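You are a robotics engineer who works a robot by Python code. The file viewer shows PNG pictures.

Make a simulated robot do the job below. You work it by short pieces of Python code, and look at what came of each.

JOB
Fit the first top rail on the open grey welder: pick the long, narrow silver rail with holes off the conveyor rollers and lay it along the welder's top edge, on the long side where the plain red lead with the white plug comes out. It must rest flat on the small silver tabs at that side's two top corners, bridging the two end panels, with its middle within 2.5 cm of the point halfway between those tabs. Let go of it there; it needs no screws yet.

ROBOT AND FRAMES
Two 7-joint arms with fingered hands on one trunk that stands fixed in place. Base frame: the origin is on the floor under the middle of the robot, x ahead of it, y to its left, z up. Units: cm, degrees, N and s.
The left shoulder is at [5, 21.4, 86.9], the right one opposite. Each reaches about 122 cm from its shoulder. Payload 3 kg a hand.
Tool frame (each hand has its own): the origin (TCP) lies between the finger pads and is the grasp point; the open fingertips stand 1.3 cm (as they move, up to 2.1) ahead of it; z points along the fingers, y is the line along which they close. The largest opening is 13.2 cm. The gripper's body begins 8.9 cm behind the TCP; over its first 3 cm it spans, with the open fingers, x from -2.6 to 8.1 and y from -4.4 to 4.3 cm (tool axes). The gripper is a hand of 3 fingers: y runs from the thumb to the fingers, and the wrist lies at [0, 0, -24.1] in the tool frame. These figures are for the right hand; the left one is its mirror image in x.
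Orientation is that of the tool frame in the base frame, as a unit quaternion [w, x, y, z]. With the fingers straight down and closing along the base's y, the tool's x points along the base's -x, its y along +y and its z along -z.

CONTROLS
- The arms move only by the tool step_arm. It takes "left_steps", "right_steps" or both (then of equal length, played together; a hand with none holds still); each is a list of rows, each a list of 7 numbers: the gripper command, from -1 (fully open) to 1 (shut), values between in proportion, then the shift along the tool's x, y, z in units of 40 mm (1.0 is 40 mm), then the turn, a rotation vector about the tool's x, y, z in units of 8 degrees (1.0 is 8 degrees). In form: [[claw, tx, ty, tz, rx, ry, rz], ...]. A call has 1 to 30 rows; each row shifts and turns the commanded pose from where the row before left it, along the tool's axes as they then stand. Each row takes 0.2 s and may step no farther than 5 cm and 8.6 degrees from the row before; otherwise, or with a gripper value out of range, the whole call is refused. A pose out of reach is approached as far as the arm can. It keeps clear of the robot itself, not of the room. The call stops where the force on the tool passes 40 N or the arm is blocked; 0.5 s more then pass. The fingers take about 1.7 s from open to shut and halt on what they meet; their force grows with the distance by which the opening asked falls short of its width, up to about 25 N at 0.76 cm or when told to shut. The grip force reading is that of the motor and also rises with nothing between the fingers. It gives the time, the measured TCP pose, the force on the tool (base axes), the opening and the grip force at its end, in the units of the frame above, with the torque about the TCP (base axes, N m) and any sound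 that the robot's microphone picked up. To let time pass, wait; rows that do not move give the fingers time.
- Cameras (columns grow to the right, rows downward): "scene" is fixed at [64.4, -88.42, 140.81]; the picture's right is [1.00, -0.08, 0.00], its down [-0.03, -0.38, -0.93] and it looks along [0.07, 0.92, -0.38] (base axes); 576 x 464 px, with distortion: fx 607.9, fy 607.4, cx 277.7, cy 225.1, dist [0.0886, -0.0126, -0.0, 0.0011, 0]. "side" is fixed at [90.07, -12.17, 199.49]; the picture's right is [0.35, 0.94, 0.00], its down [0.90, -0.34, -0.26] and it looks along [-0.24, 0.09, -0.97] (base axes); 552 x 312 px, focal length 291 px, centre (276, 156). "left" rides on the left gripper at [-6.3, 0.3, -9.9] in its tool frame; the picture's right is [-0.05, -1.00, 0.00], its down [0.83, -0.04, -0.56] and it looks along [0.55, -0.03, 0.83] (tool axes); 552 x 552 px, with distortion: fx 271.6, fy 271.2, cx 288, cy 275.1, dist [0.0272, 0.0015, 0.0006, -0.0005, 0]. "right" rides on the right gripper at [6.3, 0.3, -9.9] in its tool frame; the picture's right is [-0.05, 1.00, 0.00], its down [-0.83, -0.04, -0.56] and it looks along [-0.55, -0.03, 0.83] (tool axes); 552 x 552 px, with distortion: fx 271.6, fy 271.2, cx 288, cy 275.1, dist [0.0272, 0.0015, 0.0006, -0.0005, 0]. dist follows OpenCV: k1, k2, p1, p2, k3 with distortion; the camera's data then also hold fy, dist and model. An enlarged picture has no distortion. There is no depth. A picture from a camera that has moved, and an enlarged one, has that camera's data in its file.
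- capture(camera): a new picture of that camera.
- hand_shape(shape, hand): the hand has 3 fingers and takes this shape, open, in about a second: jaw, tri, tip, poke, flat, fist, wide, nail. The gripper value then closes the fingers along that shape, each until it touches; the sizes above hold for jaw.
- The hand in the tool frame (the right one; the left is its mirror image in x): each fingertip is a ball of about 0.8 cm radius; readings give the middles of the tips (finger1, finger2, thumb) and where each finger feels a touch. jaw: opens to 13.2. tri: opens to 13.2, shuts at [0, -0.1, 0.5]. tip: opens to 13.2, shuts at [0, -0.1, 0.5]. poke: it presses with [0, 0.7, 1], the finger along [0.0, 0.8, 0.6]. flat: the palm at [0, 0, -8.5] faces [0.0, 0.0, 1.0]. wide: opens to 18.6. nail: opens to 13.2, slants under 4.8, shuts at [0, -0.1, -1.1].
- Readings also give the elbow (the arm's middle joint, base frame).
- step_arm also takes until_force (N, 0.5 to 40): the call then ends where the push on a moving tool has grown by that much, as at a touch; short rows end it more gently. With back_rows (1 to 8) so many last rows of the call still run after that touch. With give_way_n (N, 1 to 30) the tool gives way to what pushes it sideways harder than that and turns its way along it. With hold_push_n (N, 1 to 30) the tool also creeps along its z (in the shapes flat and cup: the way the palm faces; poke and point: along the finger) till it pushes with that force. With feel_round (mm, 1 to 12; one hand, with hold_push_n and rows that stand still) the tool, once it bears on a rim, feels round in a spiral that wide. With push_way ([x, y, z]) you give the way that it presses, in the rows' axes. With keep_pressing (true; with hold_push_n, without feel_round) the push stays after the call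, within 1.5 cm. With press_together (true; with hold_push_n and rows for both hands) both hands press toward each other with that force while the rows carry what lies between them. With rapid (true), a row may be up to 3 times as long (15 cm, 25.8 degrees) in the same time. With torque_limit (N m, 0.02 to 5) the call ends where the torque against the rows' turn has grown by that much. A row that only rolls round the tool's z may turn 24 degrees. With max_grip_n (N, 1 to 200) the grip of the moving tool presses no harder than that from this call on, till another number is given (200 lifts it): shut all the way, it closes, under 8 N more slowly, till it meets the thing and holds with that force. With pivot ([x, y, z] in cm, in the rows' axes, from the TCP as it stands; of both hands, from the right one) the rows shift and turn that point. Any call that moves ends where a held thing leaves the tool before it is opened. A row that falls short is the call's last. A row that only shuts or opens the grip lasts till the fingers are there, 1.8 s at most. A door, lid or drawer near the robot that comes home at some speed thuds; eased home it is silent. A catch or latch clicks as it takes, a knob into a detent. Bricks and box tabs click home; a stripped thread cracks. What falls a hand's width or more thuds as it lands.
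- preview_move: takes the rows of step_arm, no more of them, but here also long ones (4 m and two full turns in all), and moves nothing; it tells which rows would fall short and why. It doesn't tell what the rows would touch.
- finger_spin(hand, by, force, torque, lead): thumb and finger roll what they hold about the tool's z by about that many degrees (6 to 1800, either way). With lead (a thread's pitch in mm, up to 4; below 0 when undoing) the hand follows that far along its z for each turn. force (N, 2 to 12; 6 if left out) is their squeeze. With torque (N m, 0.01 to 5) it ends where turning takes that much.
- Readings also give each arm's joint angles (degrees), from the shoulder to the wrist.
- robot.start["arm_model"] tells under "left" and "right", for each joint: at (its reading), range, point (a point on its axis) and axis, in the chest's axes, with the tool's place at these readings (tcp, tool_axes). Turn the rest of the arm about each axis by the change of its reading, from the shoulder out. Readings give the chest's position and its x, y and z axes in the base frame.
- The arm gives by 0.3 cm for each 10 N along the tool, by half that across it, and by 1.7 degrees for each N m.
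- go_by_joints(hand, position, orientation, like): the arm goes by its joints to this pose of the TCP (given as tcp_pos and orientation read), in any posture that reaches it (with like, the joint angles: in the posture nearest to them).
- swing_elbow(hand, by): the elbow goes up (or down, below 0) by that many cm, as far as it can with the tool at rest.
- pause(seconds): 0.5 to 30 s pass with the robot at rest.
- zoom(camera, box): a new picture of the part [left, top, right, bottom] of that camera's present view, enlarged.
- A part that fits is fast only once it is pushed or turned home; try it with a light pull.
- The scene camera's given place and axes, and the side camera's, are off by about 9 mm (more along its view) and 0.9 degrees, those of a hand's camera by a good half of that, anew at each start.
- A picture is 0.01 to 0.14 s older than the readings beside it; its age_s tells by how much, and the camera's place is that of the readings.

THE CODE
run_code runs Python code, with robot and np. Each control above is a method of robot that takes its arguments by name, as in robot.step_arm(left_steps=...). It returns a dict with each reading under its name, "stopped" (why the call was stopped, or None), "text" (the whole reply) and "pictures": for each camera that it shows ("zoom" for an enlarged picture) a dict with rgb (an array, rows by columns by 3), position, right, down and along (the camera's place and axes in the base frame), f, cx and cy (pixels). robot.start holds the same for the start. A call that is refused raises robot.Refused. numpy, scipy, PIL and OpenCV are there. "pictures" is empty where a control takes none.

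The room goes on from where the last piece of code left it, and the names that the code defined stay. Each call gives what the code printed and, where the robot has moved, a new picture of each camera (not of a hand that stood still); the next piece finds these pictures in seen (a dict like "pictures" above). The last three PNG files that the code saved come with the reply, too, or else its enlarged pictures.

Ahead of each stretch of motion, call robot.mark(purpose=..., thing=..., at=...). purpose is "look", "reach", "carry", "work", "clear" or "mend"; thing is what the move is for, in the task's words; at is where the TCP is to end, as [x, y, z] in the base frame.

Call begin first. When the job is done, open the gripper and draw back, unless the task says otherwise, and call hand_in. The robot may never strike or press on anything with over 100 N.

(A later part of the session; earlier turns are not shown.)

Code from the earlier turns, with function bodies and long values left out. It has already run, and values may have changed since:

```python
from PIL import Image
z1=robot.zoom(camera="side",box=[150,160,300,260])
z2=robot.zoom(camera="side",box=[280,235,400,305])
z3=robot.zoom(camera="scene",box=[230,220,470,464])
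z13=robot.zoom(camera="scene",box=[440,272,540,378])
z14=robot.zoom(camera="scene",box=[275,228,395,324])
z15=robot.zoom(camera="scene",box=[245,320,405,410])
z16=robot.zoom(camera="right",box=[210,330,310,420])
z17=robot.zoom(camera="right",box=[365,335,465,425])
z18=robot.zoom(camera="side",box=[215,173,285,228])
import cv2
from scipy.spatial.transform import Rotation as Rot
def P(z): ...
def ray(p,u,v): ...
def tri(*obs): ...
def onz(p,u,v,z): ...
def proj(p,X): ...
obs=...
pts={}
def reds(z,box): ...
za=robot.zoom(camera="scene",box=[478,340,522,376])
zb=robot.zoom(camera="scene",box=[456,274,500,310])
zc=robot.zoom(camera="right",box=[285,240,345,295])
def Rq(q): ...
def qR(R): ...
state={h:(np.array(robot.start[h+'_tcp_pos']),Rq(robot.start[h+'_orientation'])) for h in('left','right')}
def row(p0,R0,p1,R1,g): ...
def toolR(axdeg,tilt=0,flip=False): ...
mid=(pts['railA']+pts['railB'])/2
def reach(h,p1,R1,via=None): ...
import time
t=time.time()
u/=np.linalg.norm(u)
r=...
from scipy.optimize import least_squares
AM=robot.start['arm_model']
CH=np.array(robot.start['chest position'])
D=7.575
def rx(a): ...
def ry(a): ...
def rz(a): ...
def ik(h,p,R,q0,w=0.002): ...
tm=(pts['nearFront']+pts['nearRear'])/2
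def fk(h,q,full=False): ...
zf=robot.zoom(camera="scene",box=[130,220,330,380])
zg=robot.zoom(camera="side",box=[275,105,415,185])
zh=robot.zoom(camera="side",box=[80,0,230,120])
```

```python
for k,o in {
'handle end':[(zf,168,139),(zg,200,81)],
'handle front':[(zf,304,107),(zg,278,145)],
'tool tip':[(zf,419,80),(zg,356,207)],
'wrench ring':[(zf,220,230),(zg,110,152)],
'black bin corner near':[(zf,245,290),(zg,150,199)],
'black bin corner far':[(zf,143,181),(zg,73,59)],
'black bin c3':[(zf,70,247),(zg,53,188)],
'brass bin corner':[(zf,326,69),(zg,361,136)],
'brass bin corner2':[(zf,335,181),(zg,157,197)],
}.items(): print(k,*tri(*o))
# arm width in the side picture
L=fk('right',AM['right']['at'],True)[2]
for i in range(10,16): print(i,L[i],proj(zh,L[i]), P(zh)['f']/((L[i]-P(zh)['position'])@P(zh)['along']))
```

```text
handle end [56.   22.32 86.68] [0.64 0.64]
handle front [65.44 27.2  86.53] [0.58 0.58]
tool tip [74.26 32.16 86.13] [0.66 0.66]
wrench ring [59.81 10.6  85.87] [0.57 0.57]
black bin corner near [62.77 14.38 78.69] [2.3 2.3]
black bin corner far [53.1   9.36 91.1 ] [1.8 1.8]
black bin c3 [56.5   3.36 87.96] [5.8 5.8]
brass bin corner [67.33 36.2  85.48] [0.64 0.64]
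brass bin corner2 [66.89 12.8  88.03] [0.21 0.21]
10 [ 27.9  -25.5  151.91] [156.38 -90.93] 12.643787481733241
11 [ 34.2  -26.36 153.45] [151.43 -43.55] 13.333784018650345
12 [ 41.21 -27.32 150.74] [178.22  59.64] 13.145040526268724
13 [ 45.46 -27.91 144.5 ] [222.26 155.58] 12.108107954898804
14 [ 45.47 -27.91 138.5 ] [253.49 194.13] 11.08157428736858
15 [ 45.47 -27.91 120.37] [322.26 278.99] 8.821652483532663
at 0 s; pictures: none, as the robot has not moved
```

```python
zt=pts['railA'][2]
hA=onz(za,337,328,zt)
n=np.array([u[1],-u[0],0])
for k,(a,b) in {'earL':(288,361),'earR':(408,367),'flL':(251,281),'flR':(387,289)}.items():
    X=onz(za,a,b,zt)-hA;print(k,round(X@u,2),round(X@n,2))
X=onz(za,254,281,zt)
for hgt in(0.6,0.8,1.0):print(hgt,proj(za,X-[0,0,hgt]))
print('thick',proj(za,onz(za,288,361,zt)-[0,0,0.15]))
zt=106.0
c=onz(z14,82,77,zt)
for k,(a,b) in {'tab FL':(55,91),'tab FR':(104,93),'tab BL':(62,62),'tab BR':(109,64),'cap FL':(44,163),'cap FR':(86,164),'cap BL':(48,149),'cap BR':(89,150)}.items():
    X=onz(z14,a,b,zt)-c;print(k,round(X@u,2),round(X@n,2))
X=onz(z14,62,62,zt)
for hgt in(0.6,0.8,1.0):print(hgt,proj(z14,X+[0,0,hgt]))
print('yellow',tri((z15,133,252),(z16,362,10))) 
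from scipy.spatial.transform import Slerp
def path_rows(p0,R0,way,g0,g1,step=3.5,rstep=6.5,ease=True):
    # smooth spline through waypoints [(p,R),...]
    from scipy.interpolate import CubicSpline
    ps=np.array([p0]+[np.array(w[0],float) for w in way]);Rs=Rot.concatenate([R0]+[w[1] for w in way])
    seg=[max(np.linalg.norm(ps[i+1]-ps[i])/step,np.degrees((Rs[i].inv()*Rs[i+1]).magnitude())/rstep,1e-3) for i in range(len(ps)-1)]
    t=np.r_[0,np.cumsum(seg)]
    cs=CubicSpline(t,ps,bc_type='natural');sl=Slerp(t,Rs)
    N=int(np.ceil(t[-1]))+(2 if ease else 0)
    w=np.ones(N)
    if ease and N>=5: w[0]=w[-1]=.4;w[1]=w[-2]=.8
    tt=np.minimum(np.cumsum(w)/w.sum()*t[-1],t[-1])
    rows=[];poses=[];p,R=np.array(p0,float),R0
    for i,s in enumerate(tt):
        p1,R1=cs(s),sl(s);rows.append(row(p,R,p1,R1,g0+(g1-g0)*(i+1)/N));p,R=p1,R1;poses.append((p,R))
    return rows,poses
Rg=toolR(12,68);zg_=Rg.as_matrix()[:,2]
G=mid-3*u
pre=G-11*zg_+[0,0,6]
rows,poses=path_rows(*state['left'],[([72,10,115],Slerp([0,1],Rot.concatenate([state['left'][1],Rg]))(0.58)),(pre,Rg)],-1,0.35)
print(len(rows),pre);print(robot.preview_move(left_steps=rows)['text'])
q=np.array(AM['left']['at'])
for p,R in poses:
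    q,e1,e2=ik('left',p,R,q);L=fk('left',q,True)[2];print(p,q.round(0),round(e1,2),L[5:14,2].min().round(1))
```

```text
earL -0.81 -0.75
earR -0.74 0.71
flL 0.91 -0.87
flR 0.95 0.8
0.6 [248.11 320.85]
0.8 [246.01 334.06]
1.0 [243.92 347.26]
thick [286.8  371.17]
tab FL -1.1 -0.67
tab FR -1.05 0.76
tab BL 1.01 -0.71
tab BR 1.05 0.69
cap FL -5.93 -0.4
cap FR -5.84 0.76
cap BL -5.03 -0.39
cap BR -4.94 0.74
0.6 [62.37 43.47]
0.8 [62.41 37.27]
1.0 [62.45 31.05]
yellow (array([ 68.74, -33.14, 100.46]), array([0.8, 0.8]))
23 [99.72  4.35 93.1 ]
every row is in reach
left fingertips at the last pose, as now bent (base frame): [[102.6, 2.4, 99.6], [103.1, 4.7, 99.6], [97.3, 4.8, 85.9]]
[ 41.85  15.8  125.8 ] [-5. -0. -2. 17.  4. 38. 88.] 0.0 125.8
[ 44.29  15.33 125.15] [-6.  0. -3. 17.  3. 36. 85.] 0.0 125.8
[ 47.34  14.76 124.33] [-7.  1. -4. 17.  2. 34. 82.] 0.0 125.7
[ 50.37  14.18 123.47] [-8.  1. -4. 17.  1. 32. 79.] 0.0 125.7
[ 53.39  13.6  122.58] [-9.  2. -5. 18. -1. 30. 75.] 0.0 125.7
[ 56.39  13.03 121.63] [-9.  2. -5. 18. -2. 28. 72.] 0.0 125.6
[ 59.35  12.46 120.62] [-10.   3.  -6.  19.  -3.  25.  69.] 0.0 125.6
[ 62.29  11.9  119.52] [-10.   3.  -6.  19.  -4.  23.  66.] 0.0 125.5
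[ 65.19  11.33 118.33] [-11.   3.  -6.  20.  -5.  20.  63.] 0.0 125.4
[ 68.05  10.78 117.03] [-11.   4.  -7.  21.  -7.  17.  60.] 0.0 125.3
[ 70.86  10.22 115.62] [-11.   5.  -7.  21.  -8.  15.  58.] 0.0 125.1
[ 73.62   9.68 114.07] [-10.   5.  -7.  22. -10.  12.  56.] 0.0 124.9
[ 76.33   9.14 112.39] [ -9.   6.  -8.  22. -11.  10.  55.] 0.0 124.6
[ 78.99   8.6  110.6 ] [ -8.   8.  -8.  22. -12.   8.  53.] 0.0 124.2
[ 81.61   8.07 108.7 ] [ -7.   9.  -9.  22. -13.   6.  52.] 0.0 123.6
[ 84.2    7.55 106.71] [ -5.  10. -10.  22. -14.   4.  52.] 0.0 120.8
[ 86.75   7.03 104.64] [ -3.  11. -12.  21. -15.   2.  51.] 0.0 117.9
[ 89.28   6.51 102.5 ] [  1.  13. -14.  20. -16.   0.  51.] 0.0 114.9
[ 91.78   5.99 100.32] [  6.  14. -17.  19. -15.  -1.  51.] 0.0 111.9
[94.27  5.48 98.08] [ 14.  15. -22.  17. -13.  -1.  50.] 0.0 108.9
[96.75  4.96 95.83] [ 17.  18. -23.  15.   6.  -2.  25.] 0.0 105.8
[98.73  4.55 94.01] [ 14.  19. -20.  15.   7.  -3.  16.] 0.0 103.4
[99.72  4.35 93.1 ] [ 14.  20. -19.  14.   7.  -3.  13.] 0.0 102.1
at 0 s; pictures: scene, side
```

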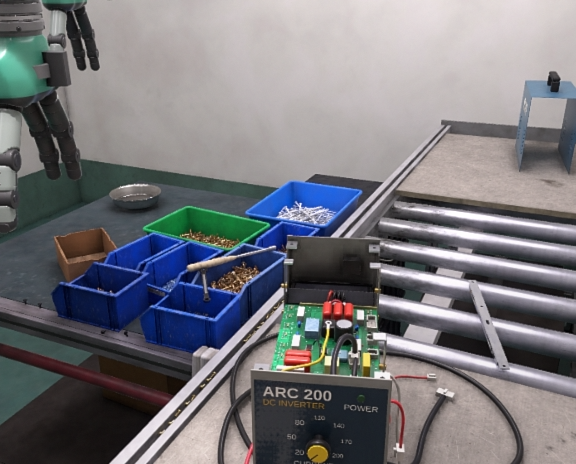

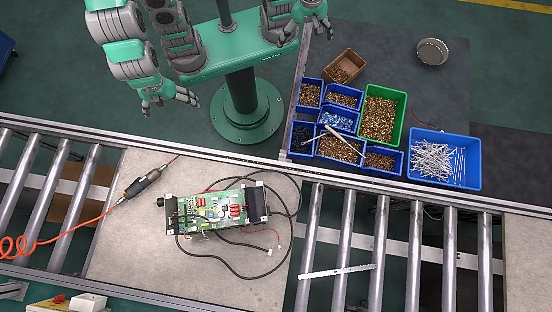

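```python
print('right cam: near',reds(zc,[0,130,450,400]),'\n short',reds(z16,[243,275,262,320]),'\n ribbon',reds(z16,[145,135,200,182]),'\n fan',reds(z17,[55,145,122,192]),'\n arch',reds(z17,[22,150,40,200]))
zi=robot.zoom(camera="side",box=[238,222,288,252])
zj=robot.zoom(camera="side",box=[182,222,222,246])
zk=robot.zoom(camera="scene",box=[225,420,285,464])
```

```text
right cam: near (np.int64(12555), array([254.,  81., 101.]), array([255., 109., 127.])) 
 short (np.int64(557), array([198.,  54.,  63.]), array([250. ,  82. ,  90.6])) 
 ribbon (np.int64(506), array([148.5,  46. ,  42.5]), array([213.  ,  76.  ,  76.25])) 
 fan (np.int64(984), array([184.,  52.,  43.]), array([243.55,  86.55,  78.  ])) 
 arch (np.int64(524), array([210.5,  75. ,  80. ]), array([251.55, 106.  , 117.  ]))
at 0 s; pictures: 071_zoom.png, 072_zoom.png, 073_zoom.png
```

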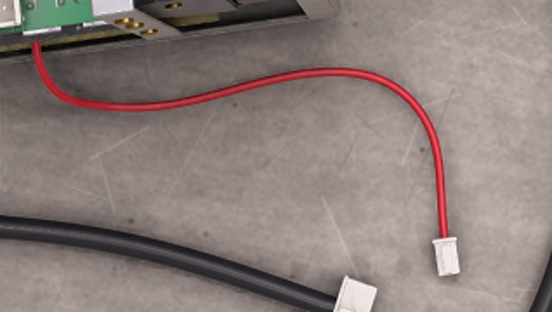

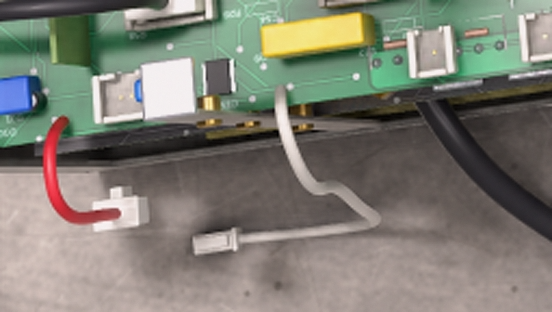

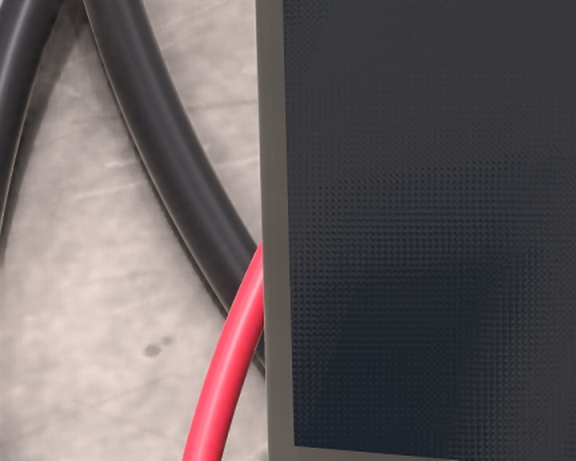

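```python
def upd(r):
    for h in('left','right'):
        if h+'_tcp_pos' in r: state[h]=(np.array(r[h+'_tcp_pos']),Rq(r[h+'_orientation']))
    print(r['text'])
robot.mark(purpose="reach",thing="silver rail with holes",at=[float(x) for x in pre])
r=robot.step_arm(left_steps=rows);upd(r);r1=r
print(fk('left',r['left_joint angles'],True)[2])
```

```text
time_s: 5.5
left_tcp_pos: [99.61, 4.3, 92.92]
left_orientation: [0.433, 0.645, 0.523, 0.351]
left_ft_force: [0.5, 0.2, 0.1]
left_moment: [-0.02, 0.02, 0.0]
left_opening: 4.2
left_grasp_force: 0.1
left_shape: jaw
left_fingertips: [[-1.18, 3.08, 0.46], [1.21, 2.97, 0.4], [-0.02, -3.0, 0.45]]
left_joint angles: [17.1, 20.4, -21.3, 13.6, 10.9, -2.9, 10.6]
left_elbow: [52.43, 13.86, 116.16]
right_tcp_pos: [45.5, -27.9, 120.28]
right_orientation: [0.001, 0.052, 0.999, 0.0]
right_ft_force: [-0.4, -1.0, 0.4]
right_moment: [-0.01, -0.06, 0.01]
right_opening: 13.17
right_grasp_force: 0.1
right_shape: jaw
right_fingertips: [[1.18, 7.4, 0.53], [-1.18, 7.44, 0.46], [0.03, -7.5, 0.35]]
right_joint angles: [7.1, 1.1, 1.1, 18.3, -2.3, 34.5, -91.8]
right_elbow: [20.58, -24.48, 149.91]
left joints allow a turn about the tool's z of: [180.0, -300.0]
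chest position: [0.01, -0.04, 95.47]
chest axes: [[1.0, 0.0, 0.0], [0.0, 1.0, 0.0], [0.0, 0.0, 1.0]]
[[  5.01  21.34  86.97]
 [  5.01  21.34  95.47]
 [  7.53  22.12 102.57]
 [ 12.26  23.57 108.3 ]
 [ 18.61  25.52 111.95]
 [ 25.33  24.71 115.35]
 [ 31.51  21.25 118.04]
 [ 38.33  18.13 119.09]
 [ 45.42  15.54 118.44]
 [ 52.38  13.62 116.14]
 [ 58.81  12.48 112.31]
 [ 64.36  11.49 109.  ]
 [ 70.96  10.24 105.49]
 [ 77.71   8.89 102.33]
 [ 83.16   7.74 100.09]
 [ 99.62   4.26  93.34]]
at 5 s; pictures: scene, left, side
```

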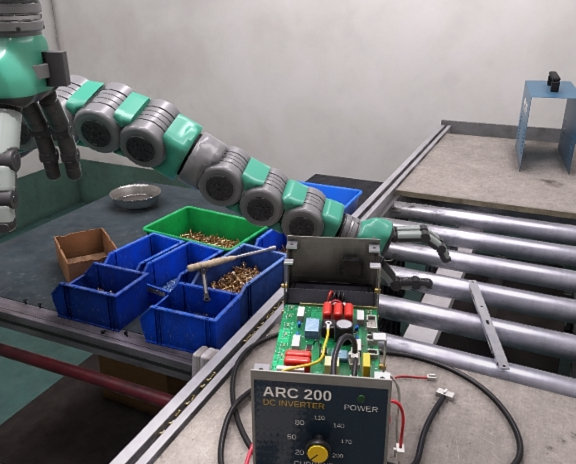

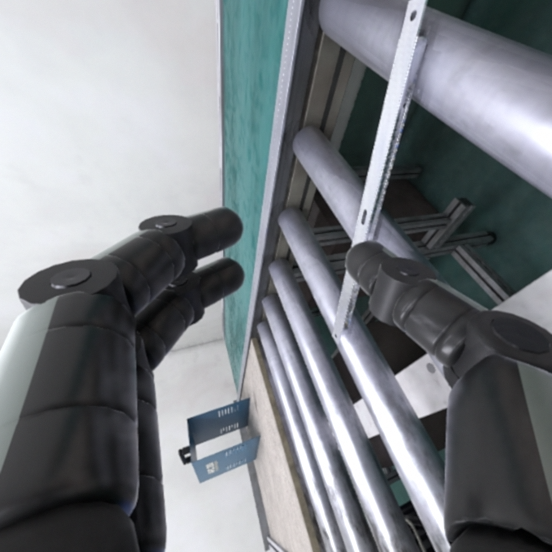

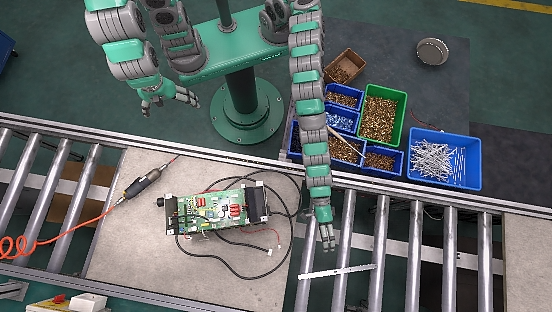

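```python
a1=robot.zoom(camera="scene",box=[350,205,470,305])
a2=robot.zoom(camera="left",box=[365,0,465,100])
a3=robot.zoom(camera="left",box=[305,195,455,345])
```

```text
at 5 s; pictures: 076_zoom.png, 077_zoom.png, 078_zoom.png
```

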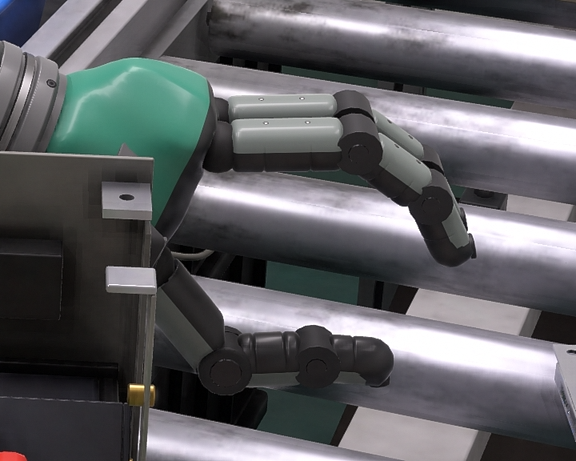

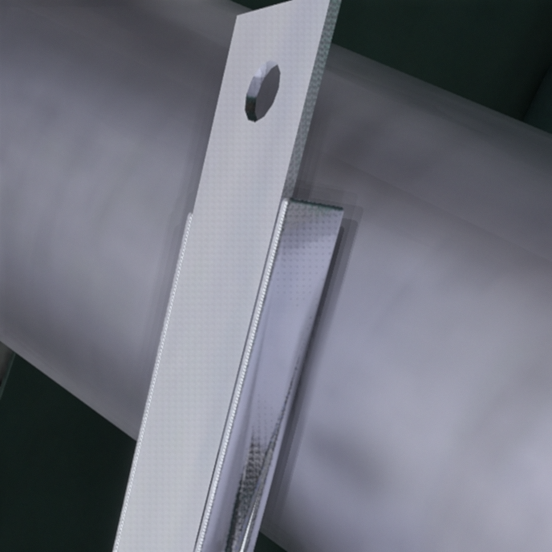

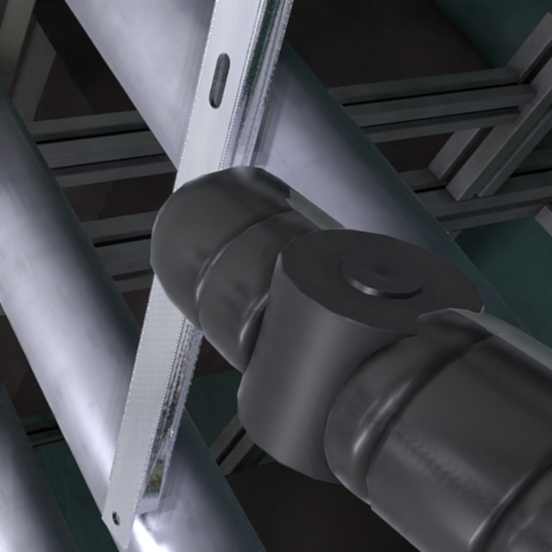

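```python
a4=robot.zoom(camera="side",box=[270,200,400,290])
a5=robot.zoom(camera="left",box=[150,170,290,310])
print({k:v for k,v in P(a2).items() if k!='rgb'})
pL,RL=state['left']
tips=[pL+RL.apply(t) for t in r1['left_fingertips']]
for t in tips: print(t,'scene',proj(a1,t),'side',proj(a4,t),'left',proj(a3,t),proj(a5,t))
for k in('railA','railSlot','railHole','railB'):print(k,proj(a2,pts[k]),proj(a3,pts[k]))
```

```text
{'position': array([89.37,  0.11, 96.93]), 'right': array([-0.38,  0.03, -0.93]), 'down': array([-0.35,  0.92,  0.17]), 'along': array([ 0.86,  0.39, -0.34]), 'f': 1523.9, 'cx': -420.9, 'cy': 1509.5, 'age_s': 0.085}
[100.92   2.82  95.6 ] scene [468.14 268.08] side [253.4  171.48] left [-329.13  142.01] [253.6  250.32]
[101.32   5.18  95.52] scene [457.12 242.59] side [276.92 166.57] left [-303.2   317.02] [281.4  437.92]
[98.9   4.43 89.97] scene [386.8  384.28] side [250.55 144.02] left [181.24 253.75] [800.7 370.1]
railA [122.1  -30.64] [ 296.54 -716.46]
railSlot [ -93.75 1131.95] [154.81  46.9 ]
railHole [-149.57 1438.58] [118.16 248.23]
railB [-223.18 1833.52] [ 69.83 507.55]
at 5 s; pictures: 079_zoom.png, 080_zoom.png
```

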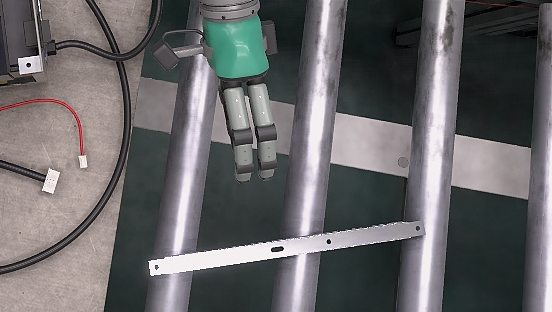

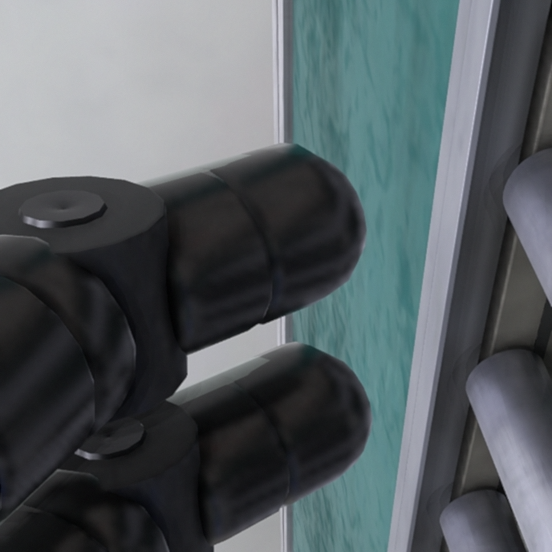

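```python
def ov(z,marks,name):
    im=P(z)['rgb'].copy()
    for m in marks:
        cv2.drawMarker(im,(int(round(m[0])),int(round(m[1]))),(255,0,255),cv2.MARKER_CROSS,14,1)
    Image.fromarray(im).save(name)
a6=robot.zoom(camera="side",box=[305,232,353,259])
a7=robot.zoom(camera="side",box=[135,78,215,123])
a8=robot.zoom(camera="scene",box=[0,130,125,240])
pR,RR=state['right']
tipsR=[pR+RR.apply(t) for t in r1['right_fingertips']]
ov(a6,[proj(a6,t) for t in tips],'o1.png')
ov(a7,[proj(a7,t) for t in tipsR],'o2.png')
ov(a8,[proj(a8,t) for t in tipsR],'o3.png')
print([proj(a6,t) for t in tips],[proj(a7,t) for t in tipsR],[proj(a8,t) for t in tipsR])
```

```text
[array([269.91, 201.54]), array([347.96, 185.27]), array([260.48, 110.46])] [array([430.61, 145.61]), array([441.18, 193.09]), array([ 90.54, 248.15])] [array([271.56, 196.37]), array([358.27, 193.92]), array([ 79.49, 398.06])]
at 5 s; pictures: o1.png, o2.png, o3.png
```

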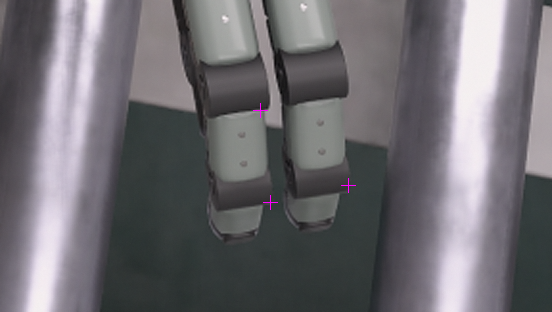

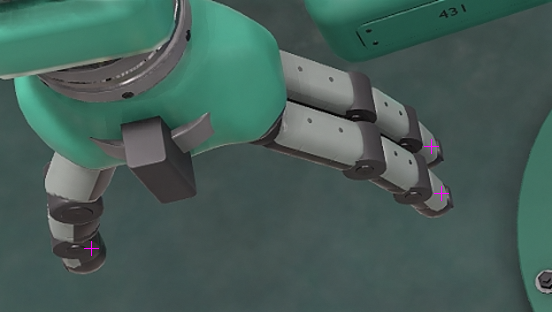

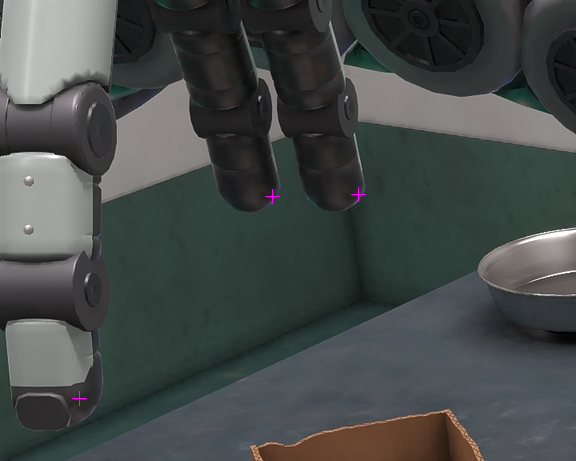

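```python
def camfix(p,c,Rt=None):
    p=dict(P(p));dR=Rot.from_rotvec(np.radians(c[3:]));dp=c[:3]
    if Rt is not None: dR=Rt*dR*Rt.inv();dp=Rt.apply(dp)
    p['position']=np.array(p['position'])+dp
    for k in('right','down','along'):p[k]=dR.apply(p[k])
    return p
CAM={}
def reg(z,cam,Rt=None): CAM[id(z)]=(cam,Rt); KEEP.append(z); return z
KEEP=[]
for z in(z3,z13,z14,z15,za,zb,a1,a8):reg(z,'scene')
for z in(z1,z2,z18,a4,a6,a7):reg(z,'side')
for z in(z16,z17):reg(z,'right',Rq(robot.start['right_orientation']))
for z in(a2,a3,a5):reg(z,'left',RL)
OBS=[]  # (name or fixed point, pic, u, v, sigma px)
for k,o in obs.items():
    for (z,a,b) in o: OBS.append((k,z,a,b,(3 if 'post' in k else 1.2)))
OBS+=[('railA',za,337,328,1.5),('railB',zb,222,102,1.5),('railHole',zb,334,412,1.5),('railA',a2,263,92,2),('railSlot',a3,219,81,2),('railB',a3,116,518,1.5)]
FIX={'t0':tips[0],'t1':tips[1],'t2':tips[2],'r0':tipsR[0],'r1':tipsR[1],'r2':tipsR[2]}
OBS+=[('t0',a5,285,226,4),('t1',a5,298,416,4),('t2',a3,227,243,4),('t2',a1,370,362,2),('t0',a1,450,245,3),('t0',a6,234,215,3),('t1',a6,311,204,3),
('r0',a7,422,150,3),('r1',a7,432,198,3),('r2',a7,85,254,3),('r0',a8,248,180,2),('r1',a8,334,179,2),('r2',a8,55,385,4)]
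cams=['scene','side','left','right']
def BA(verbose=True):
    global CC,LM
    names=sorted({o[0] for o in OBS})
    init={**pts,**FIX}
    x0=np.r_[np.zeros(24),np.concatenate([init[k] for k in names])]
    def f(x):
        c={k:x[6*i:6*i+6] for i,k in enumerate(cams)};X={k:x[24+3*i:27+3*i] for i,k in enumerate(names)}
        res=[];cache={}
        for k,z,a,b,s in OBS:
            if id(z) not in cache:
                cam,Rt=CAM[id(z)];cache[id(z)]=camfix(z,c[cam],Rt)
            res+=list((proj(cache[id(z)],X[k])-[a,b])/s)
        for k in cams:
            m=1 if k in('scene','side') else .55
            res+=list(c[k][:3]/(0.7*m))+list(c[k][3:]/(0.6*m))
        for k in names:
            if k in FIX:res+=list((X[k]-FIX[k])/0.08)
        T=['nearFront','nearRear','farFront','farRear']
        res+=[(X[k][2]-X[T[0]][2])/0.03 for k in T[1:]]
        res+=[(X['railA'][2]-X['railB'][2])/0.05]
        return np.array(res)
    s=least_squares(f,x0)
    CC={k:s.x[6*i:6*i+6] for i,k in enumerate(cams)};LM={k:s.x[24+3*i:27+3*i] for i,k in enumerate(names)}
    cov=np.linalg.inv(s.jac.T@s.jac);sd=np.sqrt(np.diag(cov))
    if verbose:
        for k in cams:print(k,CC[k])
        for i,k in enumerate(names):print(k,LM[k],sd[24+3*i:27+3*i],(LM[k]-FIX[k]) if k in FIX else '')
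        print('chi',np.sqrt(np.mean(s.fun**2)),[(OBS[i][0],CAM[id(OBS[i][1])][0],s.fun[2*i:2*i+2].round(1)) for i in range(len(OBS)) if np.abs(s.fun[2*i:2*i+2]).max()>1.8])
BA()
print(np.linalg.norm(LM['railA']-LM['railB']),np.linalg.norm(LM['nearFront']-LM['nearRear']))
```

```text
scene [-0.05  0.09 -0.62 -0.01  0.36 -0.57]
side [-0.02  0.31  0.52  0.36 -0.05  0.45]
left [ 0.4   0.39  0.36 -0.2   0.28 -0.55]
right [ 0.04 -0.08 -0.33 -0.12  0.1   0.34]
farFront [ 78.04 -42.01 105.55] [0.11 0.09 0.07] 
farRear [ 84.24 -13.29 105.54] [0.07 0.08 0.07] 
nearFront [ 66.91 -39.64 105.54] [0.09 0.09 0.07] 
nearRear [ 73.1  -10.88 105.54] [0.06 0.08 0.07] 
postFarFront [ 79.55 -34.97 105.45] [0.13 0.11 0.11] 
postFarRear [ 83.09 -18.5  105.51] [0.1 0.1 0.1] 
postNearRear [ 72.08 -16.12 105.51] [0.09 0.1  0.1 ] 
r0 [ 45.1  -20.41 119.79] [0.06 0.07 0.06] [0.   0.01 0.04]
r1 [ 47.42 -20.63 119.82] [0.06 0.07 0.06] [-0.02 -0.01 -0.  ]
r2 [ 44.71 -35.35 119.88] [0.06 0.07 0.07] [ 0.02  0.   -0.05]
railA [108.03  -7.78  81.01] [0.09 0.09 0.09] 
railB [114.33  20.97  81.02] [0.12 0.14 0.1 ] 
railHole [112.17  11.07  81.01] [0.11 0.15 0.12] 
railSlot [110.96   5.42  81.01] [0.1  0.1  0.11] 
t0 [100.9    2.83  95.55] [0.06 0.06 0.06] [-0.03  0.02 -0.04]
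t1 [101.38   5.12  95.55] [0.06 0.06 0.06] [ 0.05 -0.05  0.04]
t2 [98.85  4.44 89.97] [0.06 0.06 0.06] [-0.05  0.01 -0.  ]
chi 0.4045591647043093 []
29.432405427945096 29.41867659164964
at 5 s; pictures: none, as the robot has not moved
```

```python
def F(z,cam=None,Rt=None):
    if cam is None: cam,Rt=CAM[id(z)]
    return camfix(z,CC[cam],Rt)
def onplane(p,a,b,X0,nrm):
    o,d=ray(p,a,b);return o+d*((X0-o)@nrm)/(d@nrm)
xt=RL.as_matrix()[:,0]
for k,(a,b,xo) in {'th PIP':(225,372,-1.1),'th DIP':(315,372,-1.0),'th tip':(370,362,0),'f PIP':(360,157,-2.3),'f DIP':(432,208,-2.2),'f tip':(450,245,-1.2),'f base':(228,147,-1.2)}.items():
    X=onplane(F(a1),a,b,pL+xo*xt,xt);print(k,RL.inv().apply(X-pL),X)
u=LM['railB']-LM['railA'];u[2]=0;u/=np.linalg.norm(u);n=np.array([u[1],-u[0],0]);mid=(LM['railA']+LM['railB'])/2
axdeg=np.degrees(np.arctan2(u[0],u[1]));print(mid,axdeg)
# roller edges overhead
for nm,e in {'r1':((121,20),(169,20),(82,300),(133,300)),'r2':((274,20),(325,20),(242,300),(296,300)),'r3':((430,20),(482,20),(404,300),(461,300))}.items():
    Q=[onz(F(z2),*x,77.8) for x in e];A=(Q[0]+Q[1])/2;B=(Q[2]+Q[3])/2;d=(B-A)/np.linalg.norm(B-A);nn=np.array([-d[1],d[0],0])
    print(nm,'diam',round((Q[1]-Q[0])@nn,2),'s cross',round(((A-mid)@nn)/(u@nn),2),np.degrees(np.arctan2(d[1],d[0])).round(1))
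for tilt in(66,70,73,76,80):
    R=toolR(axdeg,tilt);p=mid-3*u+[0,0,0]
    q,e1,e2=ik('left',p,R,np.array([-10,30,0,0,0,5,0.]))
    print(tilt,q,round(e1,2),round(e2,2),fk('left',q,True)[2][7:15,2], reach('left',p,R)['text'].split('\n')[0][:130])
```

```text
th PIP [-1.1  -5.29 -4.67] [93.19  4.53 89.79]
th DIP [-1.   -3.89 -1.6 ] [96.51  3.93 89.93]
th tip [-0.   -3.05  0.38] [98.82  4.47 89.95]
f PIP [-2.3   5.19 -4.51] [96.98  2.51 99.43]
f DIP [-2.2   4.43 -1.23] [99.68  2.04 97.48]
f tip [-1.2   3.02  0.38] [100.82   2.82  95.57]
f base [-1.2   3.17 -8.69] [92.67  4.54 99.15]
[111.18   6.59  81.02] 12.361676079665605
r1 diam 4.29 s cross -12.28 -29.8
r2 diam 4.56 s cross 2.14 -30.1
r3 diam 4.65 s cross 16.79 -30.4
66 [ -8.6   35.17   0.1   -3.37   9.59   7.37 -10.45] 0.3 0.18 [96.55 95.39 94.68 94.41 94.18 92.96 90.8  88.37] left hand would fall short: row 1 (row 1: the arm can't take that pose from this posture; short by 0.4 cm and 0.0 degrees; no clea
70 [-2.   35.37 -4.48 -2.74  3.04  5.04 -5.86] 0.0 0.0 [96.15 94.78 93.76 93.11 92.54 91.23 89.27 87.22] every row is in reach
73 [ 0.39 34.76 -6.06 -0.98  0.69  2.32 -3.82] 0.0 0.0 [97.1  95.52 94.08 92.75 91.61 89.99 88.07 86.32] every row is in reach
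76 [ 1.31 34.71 -6.64 -0.16 -1.32  0.3  -1.99] 0.0 0.0 [97.1  95.34 93.6  91.89 90.4  88.65 86.86 85.4 ] every row is in reach
80 [ 1.01 34.91 -6.37  0.47 -4.18 -2.07  0.8 ] 0.0 0.0 [96.64 94.64 92.59 90.47 88.64 86.79 85.21 84.17] every row is in reach
at 5 s; pictures: scene, side
```

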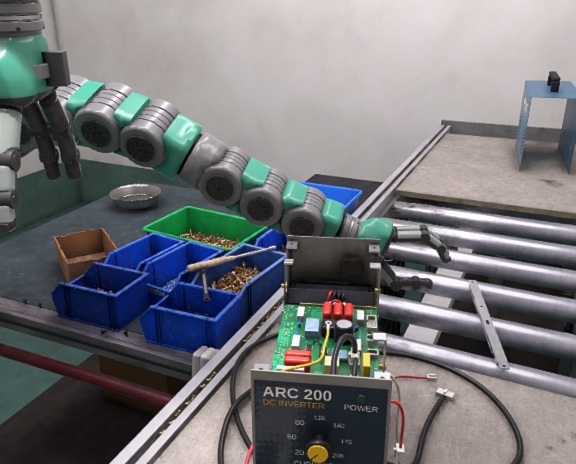

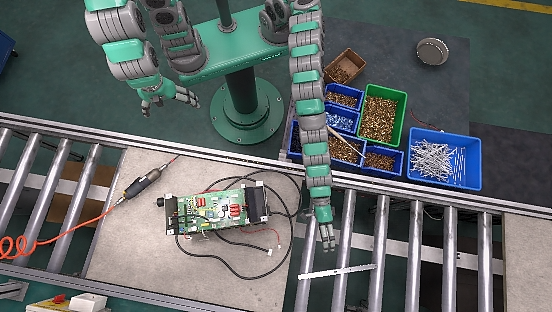

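```python
def planeline(p,a,b):
    o,d1=ray(p,*a);_,d2=ray(p,*b);nn=np.cross(d1,d2);return o,nn/np.linalg.norm(nn)
o,nn=planeline(F(z2),(175,22),(420,70))
for a in((140,120),(80,260)):print('beam',onplane(F(z13),*a,o,nn))
for k,o in {'handle end':[(F(zf,'scene'),168,139),(F(zg,'side'),200,81)],'wrench ring':[(F(zf,'scene'),220,230),(F(zg,'side'),110,152)],'brass bin corner':[(F(zf,'scene'),326,69),(F(zg,'side'),361,136)]}.items():print(k,*tri(*o))
Rg=toolR(axdeg,71);zt_=Rg.as_matrix()[:,2]
Cg=mid-2.3*u;Cg[2]=80.75
G=Cg-Rg.apply([0,-0.05,0.45]);print(G)
near=G-3.0*zt_
rows,poses=path_rows(*state['left'],[(G-6.5*zt_+[0,0,2.2],Rg),(near,Rg)],0.35,0.47,step=2.5)
rows2,_=path_rows(near,Rg,[(G,Rg)],0.47,0.47,step=0.6,ease=False)
print(len(rows),robot.preview_move(left_steps=rows+rows2)['text'])
q=np.array(r1['left_joint angles'])
for p,R in poses+[(G,Rg)]:
    q,e1,e2=ik('left',p,R,q);L=fk('left',q,True)[2];print(p,q.round(0),round(e1,2),L[7:15,2].round(1))
print(L)
```

```text
beam [118.59  38.78  66.82]
beam [110.52  25.3   66.6 ]
handle end [56.02 23.44 85.85] [0.02 0.02]
wrench ring [59.85 11.62 84.94] [0.03 0.03]
brass bin corner [67.44 37.66 84.43] [0.14 0.14]
[110.29   4.43  80.94]
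8 every row is in reach
left fingertips at the last pose, as now bent (base frame): [[111.5, 2.9, 83.7], [112.0, 5.3, 83.7], [109.8, 4.5, 78.0]]
[100.     4.52  92.16] [ 16.  21. -20.  14.  11.  -3.   9.] 0.0 [118.5 117.7 115.3 111.4 108.  104.4 101.2  98.9]
[100.8    4.96  90.64] [ 15.  22. -19.  13.  10.  -4.   6.] 0.0 [117.3 116.4 113.9 109.8 106.3 102.6  99.4  97.2]
[101.85   5.41  88.77] [ 14.  23. -17.  13.  10.  -4.   4.] 0.0 [115.7 114.6 111.9 107.7 104.1 100.4  97.2  95.1]
[102.99   5.7   86.98] [ 13.  24. -16.  12.   9.  -5.   1.] 0.0 [113.8 112.5 109.7 105.5 101.9  98.3  95.2  93.1]
[104.26   5.75  85.29] [ 12.  26. -14.  11.   9.  -5.  -1.] 0.0 [111.6 110.1 107.3 103.3  99.7  96.2  93.2  91.2]
[105.69   5.53  83.72] [  9.  27. -12.   9.   8.  -4.  -4.] 0.0 [109.2 107.7 105.  101.2  97.9  94.5  91.6  89.6]
[106.9    5.21  82.51] [  7.  29. -11.   8.   7.  -3.  -5.] 0.0 [107.  105.4 102.8  99.3  96.3  93.2  90.4  88.4]
[107.52   5.04  81.92] [  6.  30. -10.   7.   7.  -2.  -6.] 0.0 [105.7 104.1 101.6  98.4  95.5  92.5  89.8  87.8]
[110.29   4.43  80.94] [ 1. 34. -6.  0.  5.  2. -7.] 0.0 [98.7 97.2 95.7 94.2 92.8 91.  88.8 86.8]
[[  5.01  21.34  86.97]
 [  5.01  21.34  95.47]
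 [  9.22  21.4  101.77]
 [ 16.22  21.5  104.65]
 [ 23.65  21.6  103.16]
 [ 31.05  20.92 101.67]
 [ 38.33  19.45 100.21]
 [ 45.62  17.98  98.73]
 [ 52.89  16.52  97.22]
 [ 60.17  15.05  95.7 ]
 [ 67.44  13.59  94.15]
 [ 73.71  12.32  92.82]
 [ 80.9   10.83  90.96]
 [ 88.     9.32  88.8 ]
 [ 93.55   8.1   86.85]
 [110.29   4.43  80.94]]
at 5 s; pictures: scene, side
```

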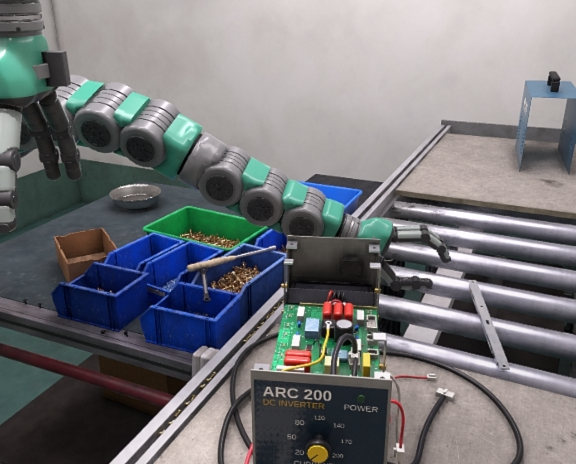

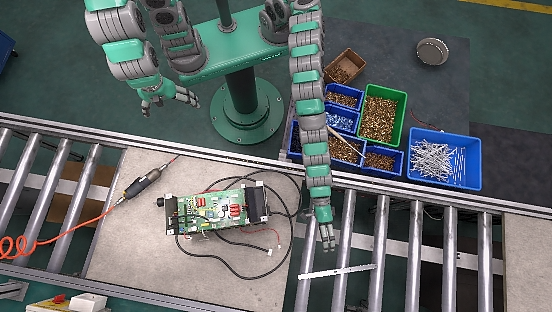

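```python
robot.mark(purpose="reach",thing="silver rail with holes",at=[float(x) for x in G])
rows,poses=path_rows(*state['left'],[(G-6.5*zt_+[0,0,2.2],Rg),(near,Rg)],0.35,0.47,step=2.2,ease=False)
rows2,_=path_rows(near,Rg,[(G,Rg)],0.47,0.47,step=0.8,ease=False)
r=robot.step_arm(left_steps=rows+rows2);upd(r);r2=r
b1=robot.zoom(camera="scene",box=[430,270,550,380])
b2=robot.zoom(camera="left",box=[190,150,390,350])
b3=robot.zoom(camera="side",box=[285,240,385,297])
```

```text
time_s: 8.2
left_tcp_pos: [110.27, 4.46, 80.98]
left_orientation: [0.453, 0.635, 0.51, 0.364]
left_ft_force: [0.4, -0.6, 0.3]
left_moment: [0.01, -0.02, -0.03]
left_opening: 3.56
left_grasp_force: 0.0
left_shape: jaw
left_fingertips: [[-1.21, 2.54, 0.6], [1.16, 2.64, 0.63], [-0.03, -2.69, 0.45]]
left_joint angles: [1.0, 33.6, -6.1, 0.4, 5.8, 2.2, -8.3]
left_elbow: [60.01, 15.12, 95.67]
right_tcp_pos: [45.51, -27.88, 120.29]
right_orientation: [0.001, 0.052, 0.999, 0.0]
right_ft_force: [0.0, 0.5, 1.0]
right_moment: [0.02, -0.02, 0.0]
right_opening: 13.17
right_grasp_force: 0.2
right_shape: jaw
right_fingertips: [[1.18, 7.4, 0.53], [-1.18, 7.44, 0.46], [0.03, -7.5, 0.35]]
right_joint angles: [7.1, 1.1, 1.1, 18.3, -2.3, 34.5, -91.8]
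right_elbow: [20.58, -24.48, 149.91]
left joints allow a turn about the tool's z of: [170.0, -230.0]
chest position: [0.01, -0.04, 95.47]
chest axes: [[1.0, 0.0, 0.0], [0.0, 1.0, 0.0], [0.0, 0.0, 1.0]]
at 8 s; pictures: scene, left, side, 093_zoom.png, 094_zoom.png, 095_zoom.png
```

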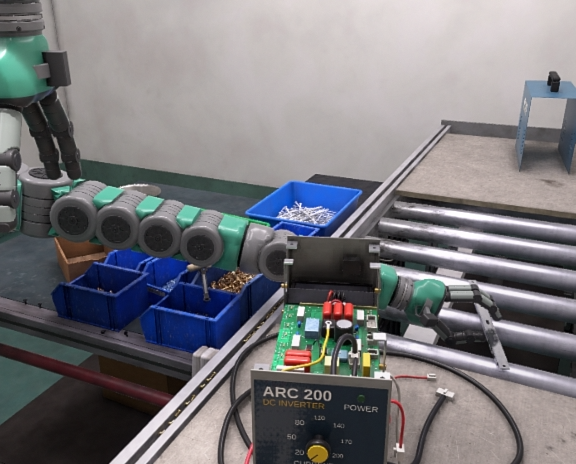

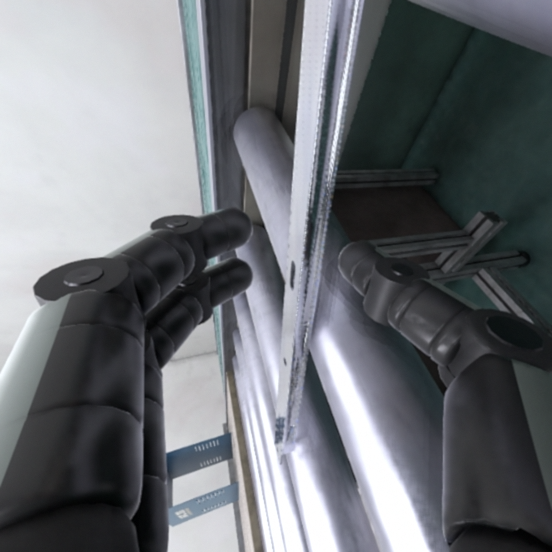

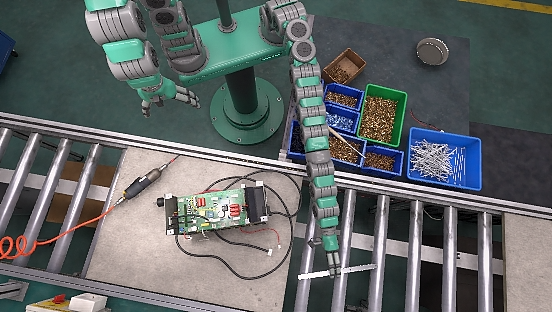

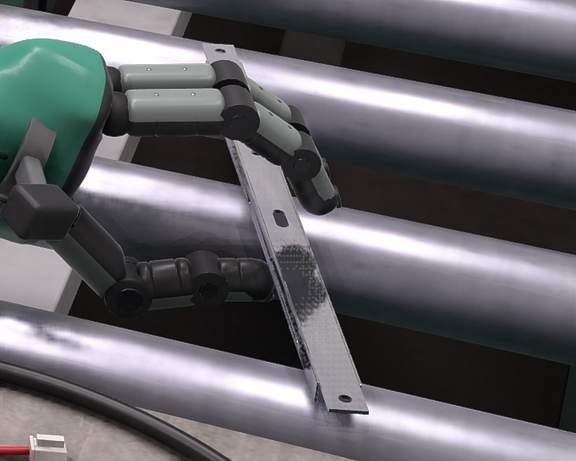

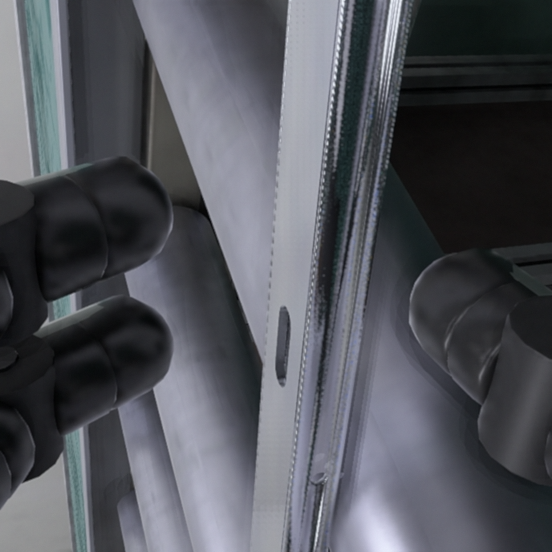

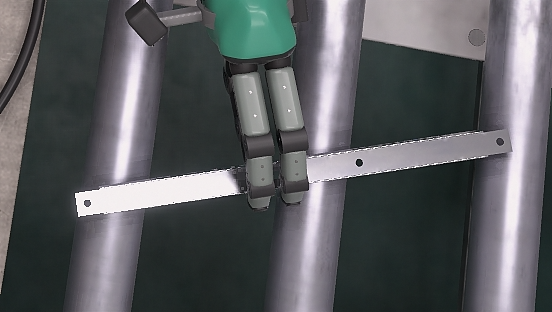

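```python
pL2,RL2=state['left']
reg(b1,'scene');reg(b2,'left',RL2);reg(b3,'side')
tp=[pL2+RL2.apply(t) for t in r2['left_fingertips']]
FIX.update({'u0':tp[0],'u1':tp[1],'u2':tp[2]})
OBS+=[('u0',b2,120,208,3),('u1',b2,124,344,3),('u2',b2,464,304,3),('railSlot',b2,283,346,3),('u0',b1,317,193,2.5)]
BA(False)
mid2=(LM['railA']+LM['railB'])/2;print(mid2,mid2-mid)
for k in('u0','u1','u2'):X=LM[k]-mid2;print(k,round(X@u,2),round(X@n,2),round(X[2],2))
off=mid2-mid
if abs(off@n)<0.2 and abs(off[2])<0.25:
    robot.mark(purpose="reach",thing="silver rail with holes",at=[float(x) for x in G])
    r=robot.step_arm(left_steps=[[g,0,0,0,0,0,0] for g in(0.58,0.68,0.76,0.82,0.88,0.94,1,1)],max_grip_n=15);upd(r);r3=r
    c1=robot.zoom(camera="scene",box=[430,270,550,380])
    c2=robot.zoom(camera="left",box=[190,150,390,350])
    c3=robot.zoom(camera="side",box=[285,240,385,297])
```

```text
[111.18   6.49  80.93] [ 0.   -0.1  -0.09]
u0 -3.39 0.91 2.37
u1 -1.01 1.0 2.39
u2 -2.2 -0.86 -2.57
time_s: 10.9
left_tcp_pos: [110.24, 4.49, 80.98]
left_orientation: [0.454, 0.633, 0.51, 0.365]
left_ft_force: [-0.8, 0.9, 1.5]
left_mean force: [-0.14, 0.06, 0.36]
left_moment: [0.02, 0.0, 0.03]
left_opening: 0.98
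left_grasp_force: 15.3
left_shape: jaw
left_fingertips: [[-1.23, 0.91, 0.3], [1.15, 0.99, 0.37], [-0.04, -0.77, 0.1]]
left_touch: [[-1.13, 0.4, 0.15], [1.23, 0.45, 0.29], [0.01, -0.5, 0.15]]
left_joint angles: [1.0, 33.5, -6.1, 0.6, 5.8, 2.0, -8.3]
left_elbow: [60.25, 15.21, 96.06]
right_tcp_pos: [45.5, -27.88, 120.28]
right_orientation: [0.001, 0.052, 0.999, 0.0]
right_ft_force: [0.0, 0.1, 0.4]
right_mean force: [0.0, 0.06, -0.15]
right_moment: [0.01, 0.01, 0.01]
right_opening: 13.17
right_grasp_force: 0.1
right_shape: jaw
right_fingertips: [[1.18, 7.4, 0.53], [-1.18, 7.44, 0.46], [0.03, -7.5, 0.35]]
right_joint angles: [7.1, 1.1, 1.1, 18.3, -2.3, 34.5, -91.8]
right_elbow: [20.58, -24.48, 149.91]
left joints allow a turn about the tool's z of: [170.0, -230.0]
chest position: [0.01, -0.04, 95.47]
chest axes: [[1.0, 0.0, 0.0], [0.0, 1.0, 0.0], [0.0, 0.0, 1.0]]
at 11 s; pictures: scene, left, side, 098_zoom.png, 099_zoom.png, 100_zoom.png
```

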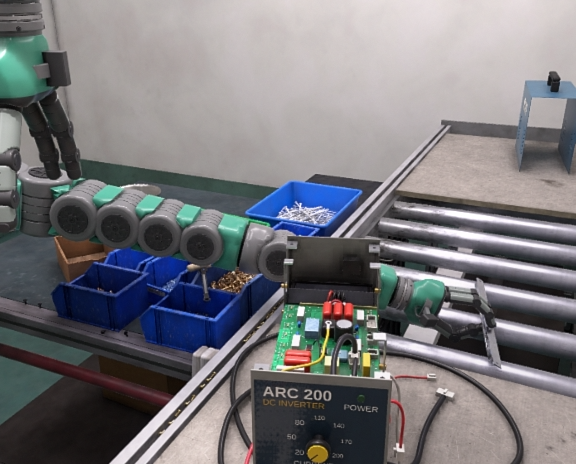

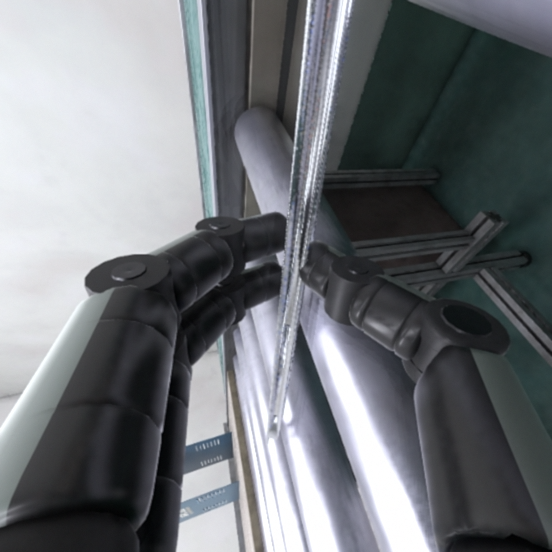

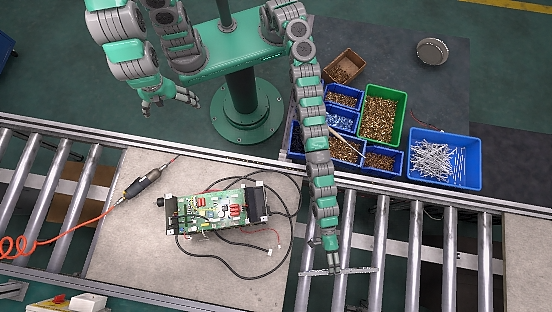

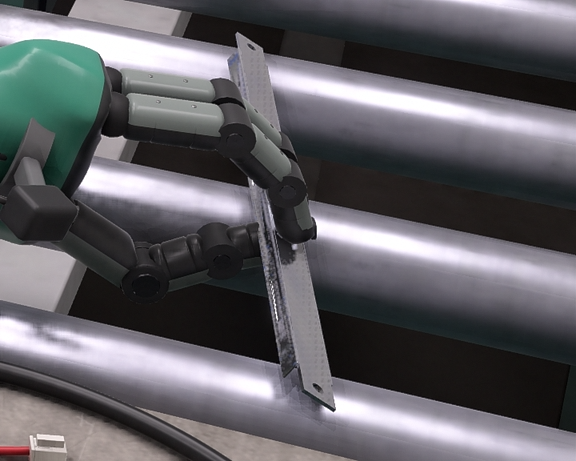

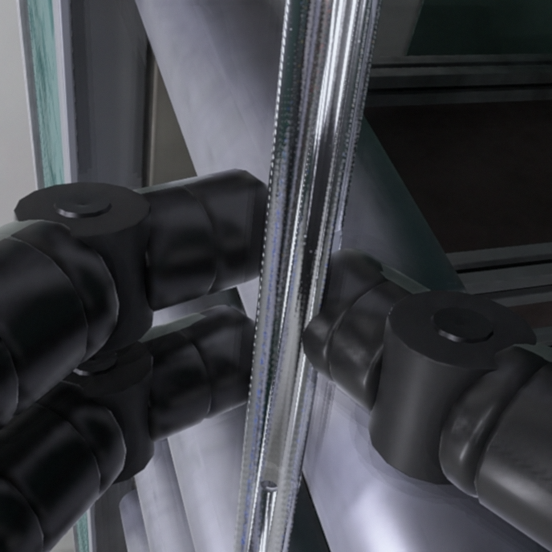

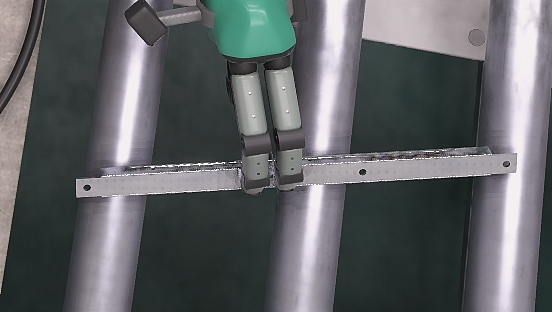

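```python
d1=robot.zoom(camera="scene",box=[478,340,522,376])
d2=robot.zoom(camera="scene",box=[462,272,506,308])
d3=robot.zoom(camera="left",box=[240,380,310,450])
```

```text
at 11 s; pictures: 102_zoom.png, 103_zoom.png, 104_zoom.png
```

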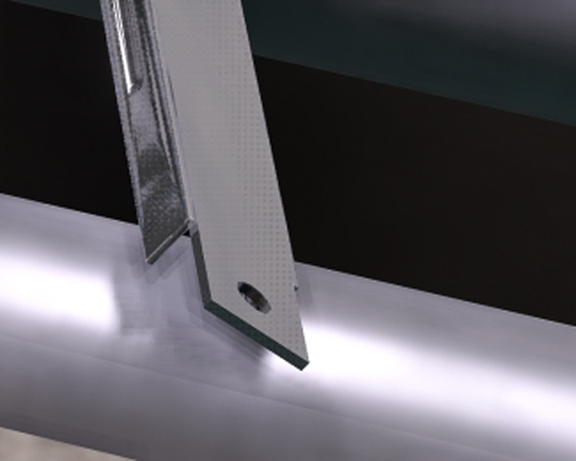

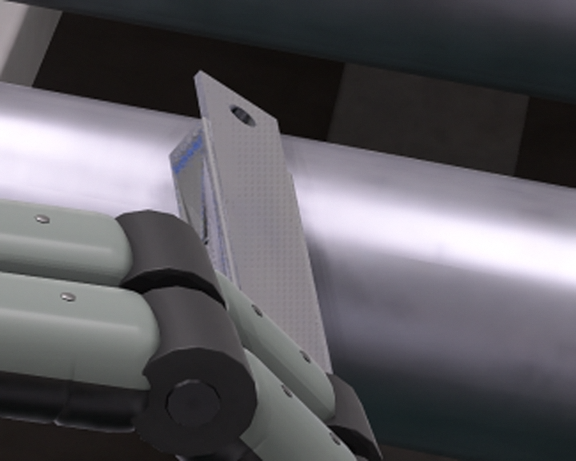

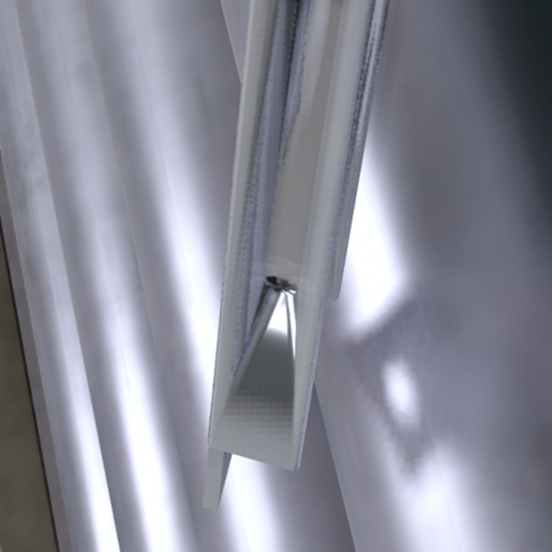

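```python
d4=robot.zoom(camera="side",box=[290,260,338,287])
d5=robot.zoom(camera="side",box=[342,257,390,284])
```

```text
at 11 s; pictures: 105_zoom.png, 106_zoom.png
```

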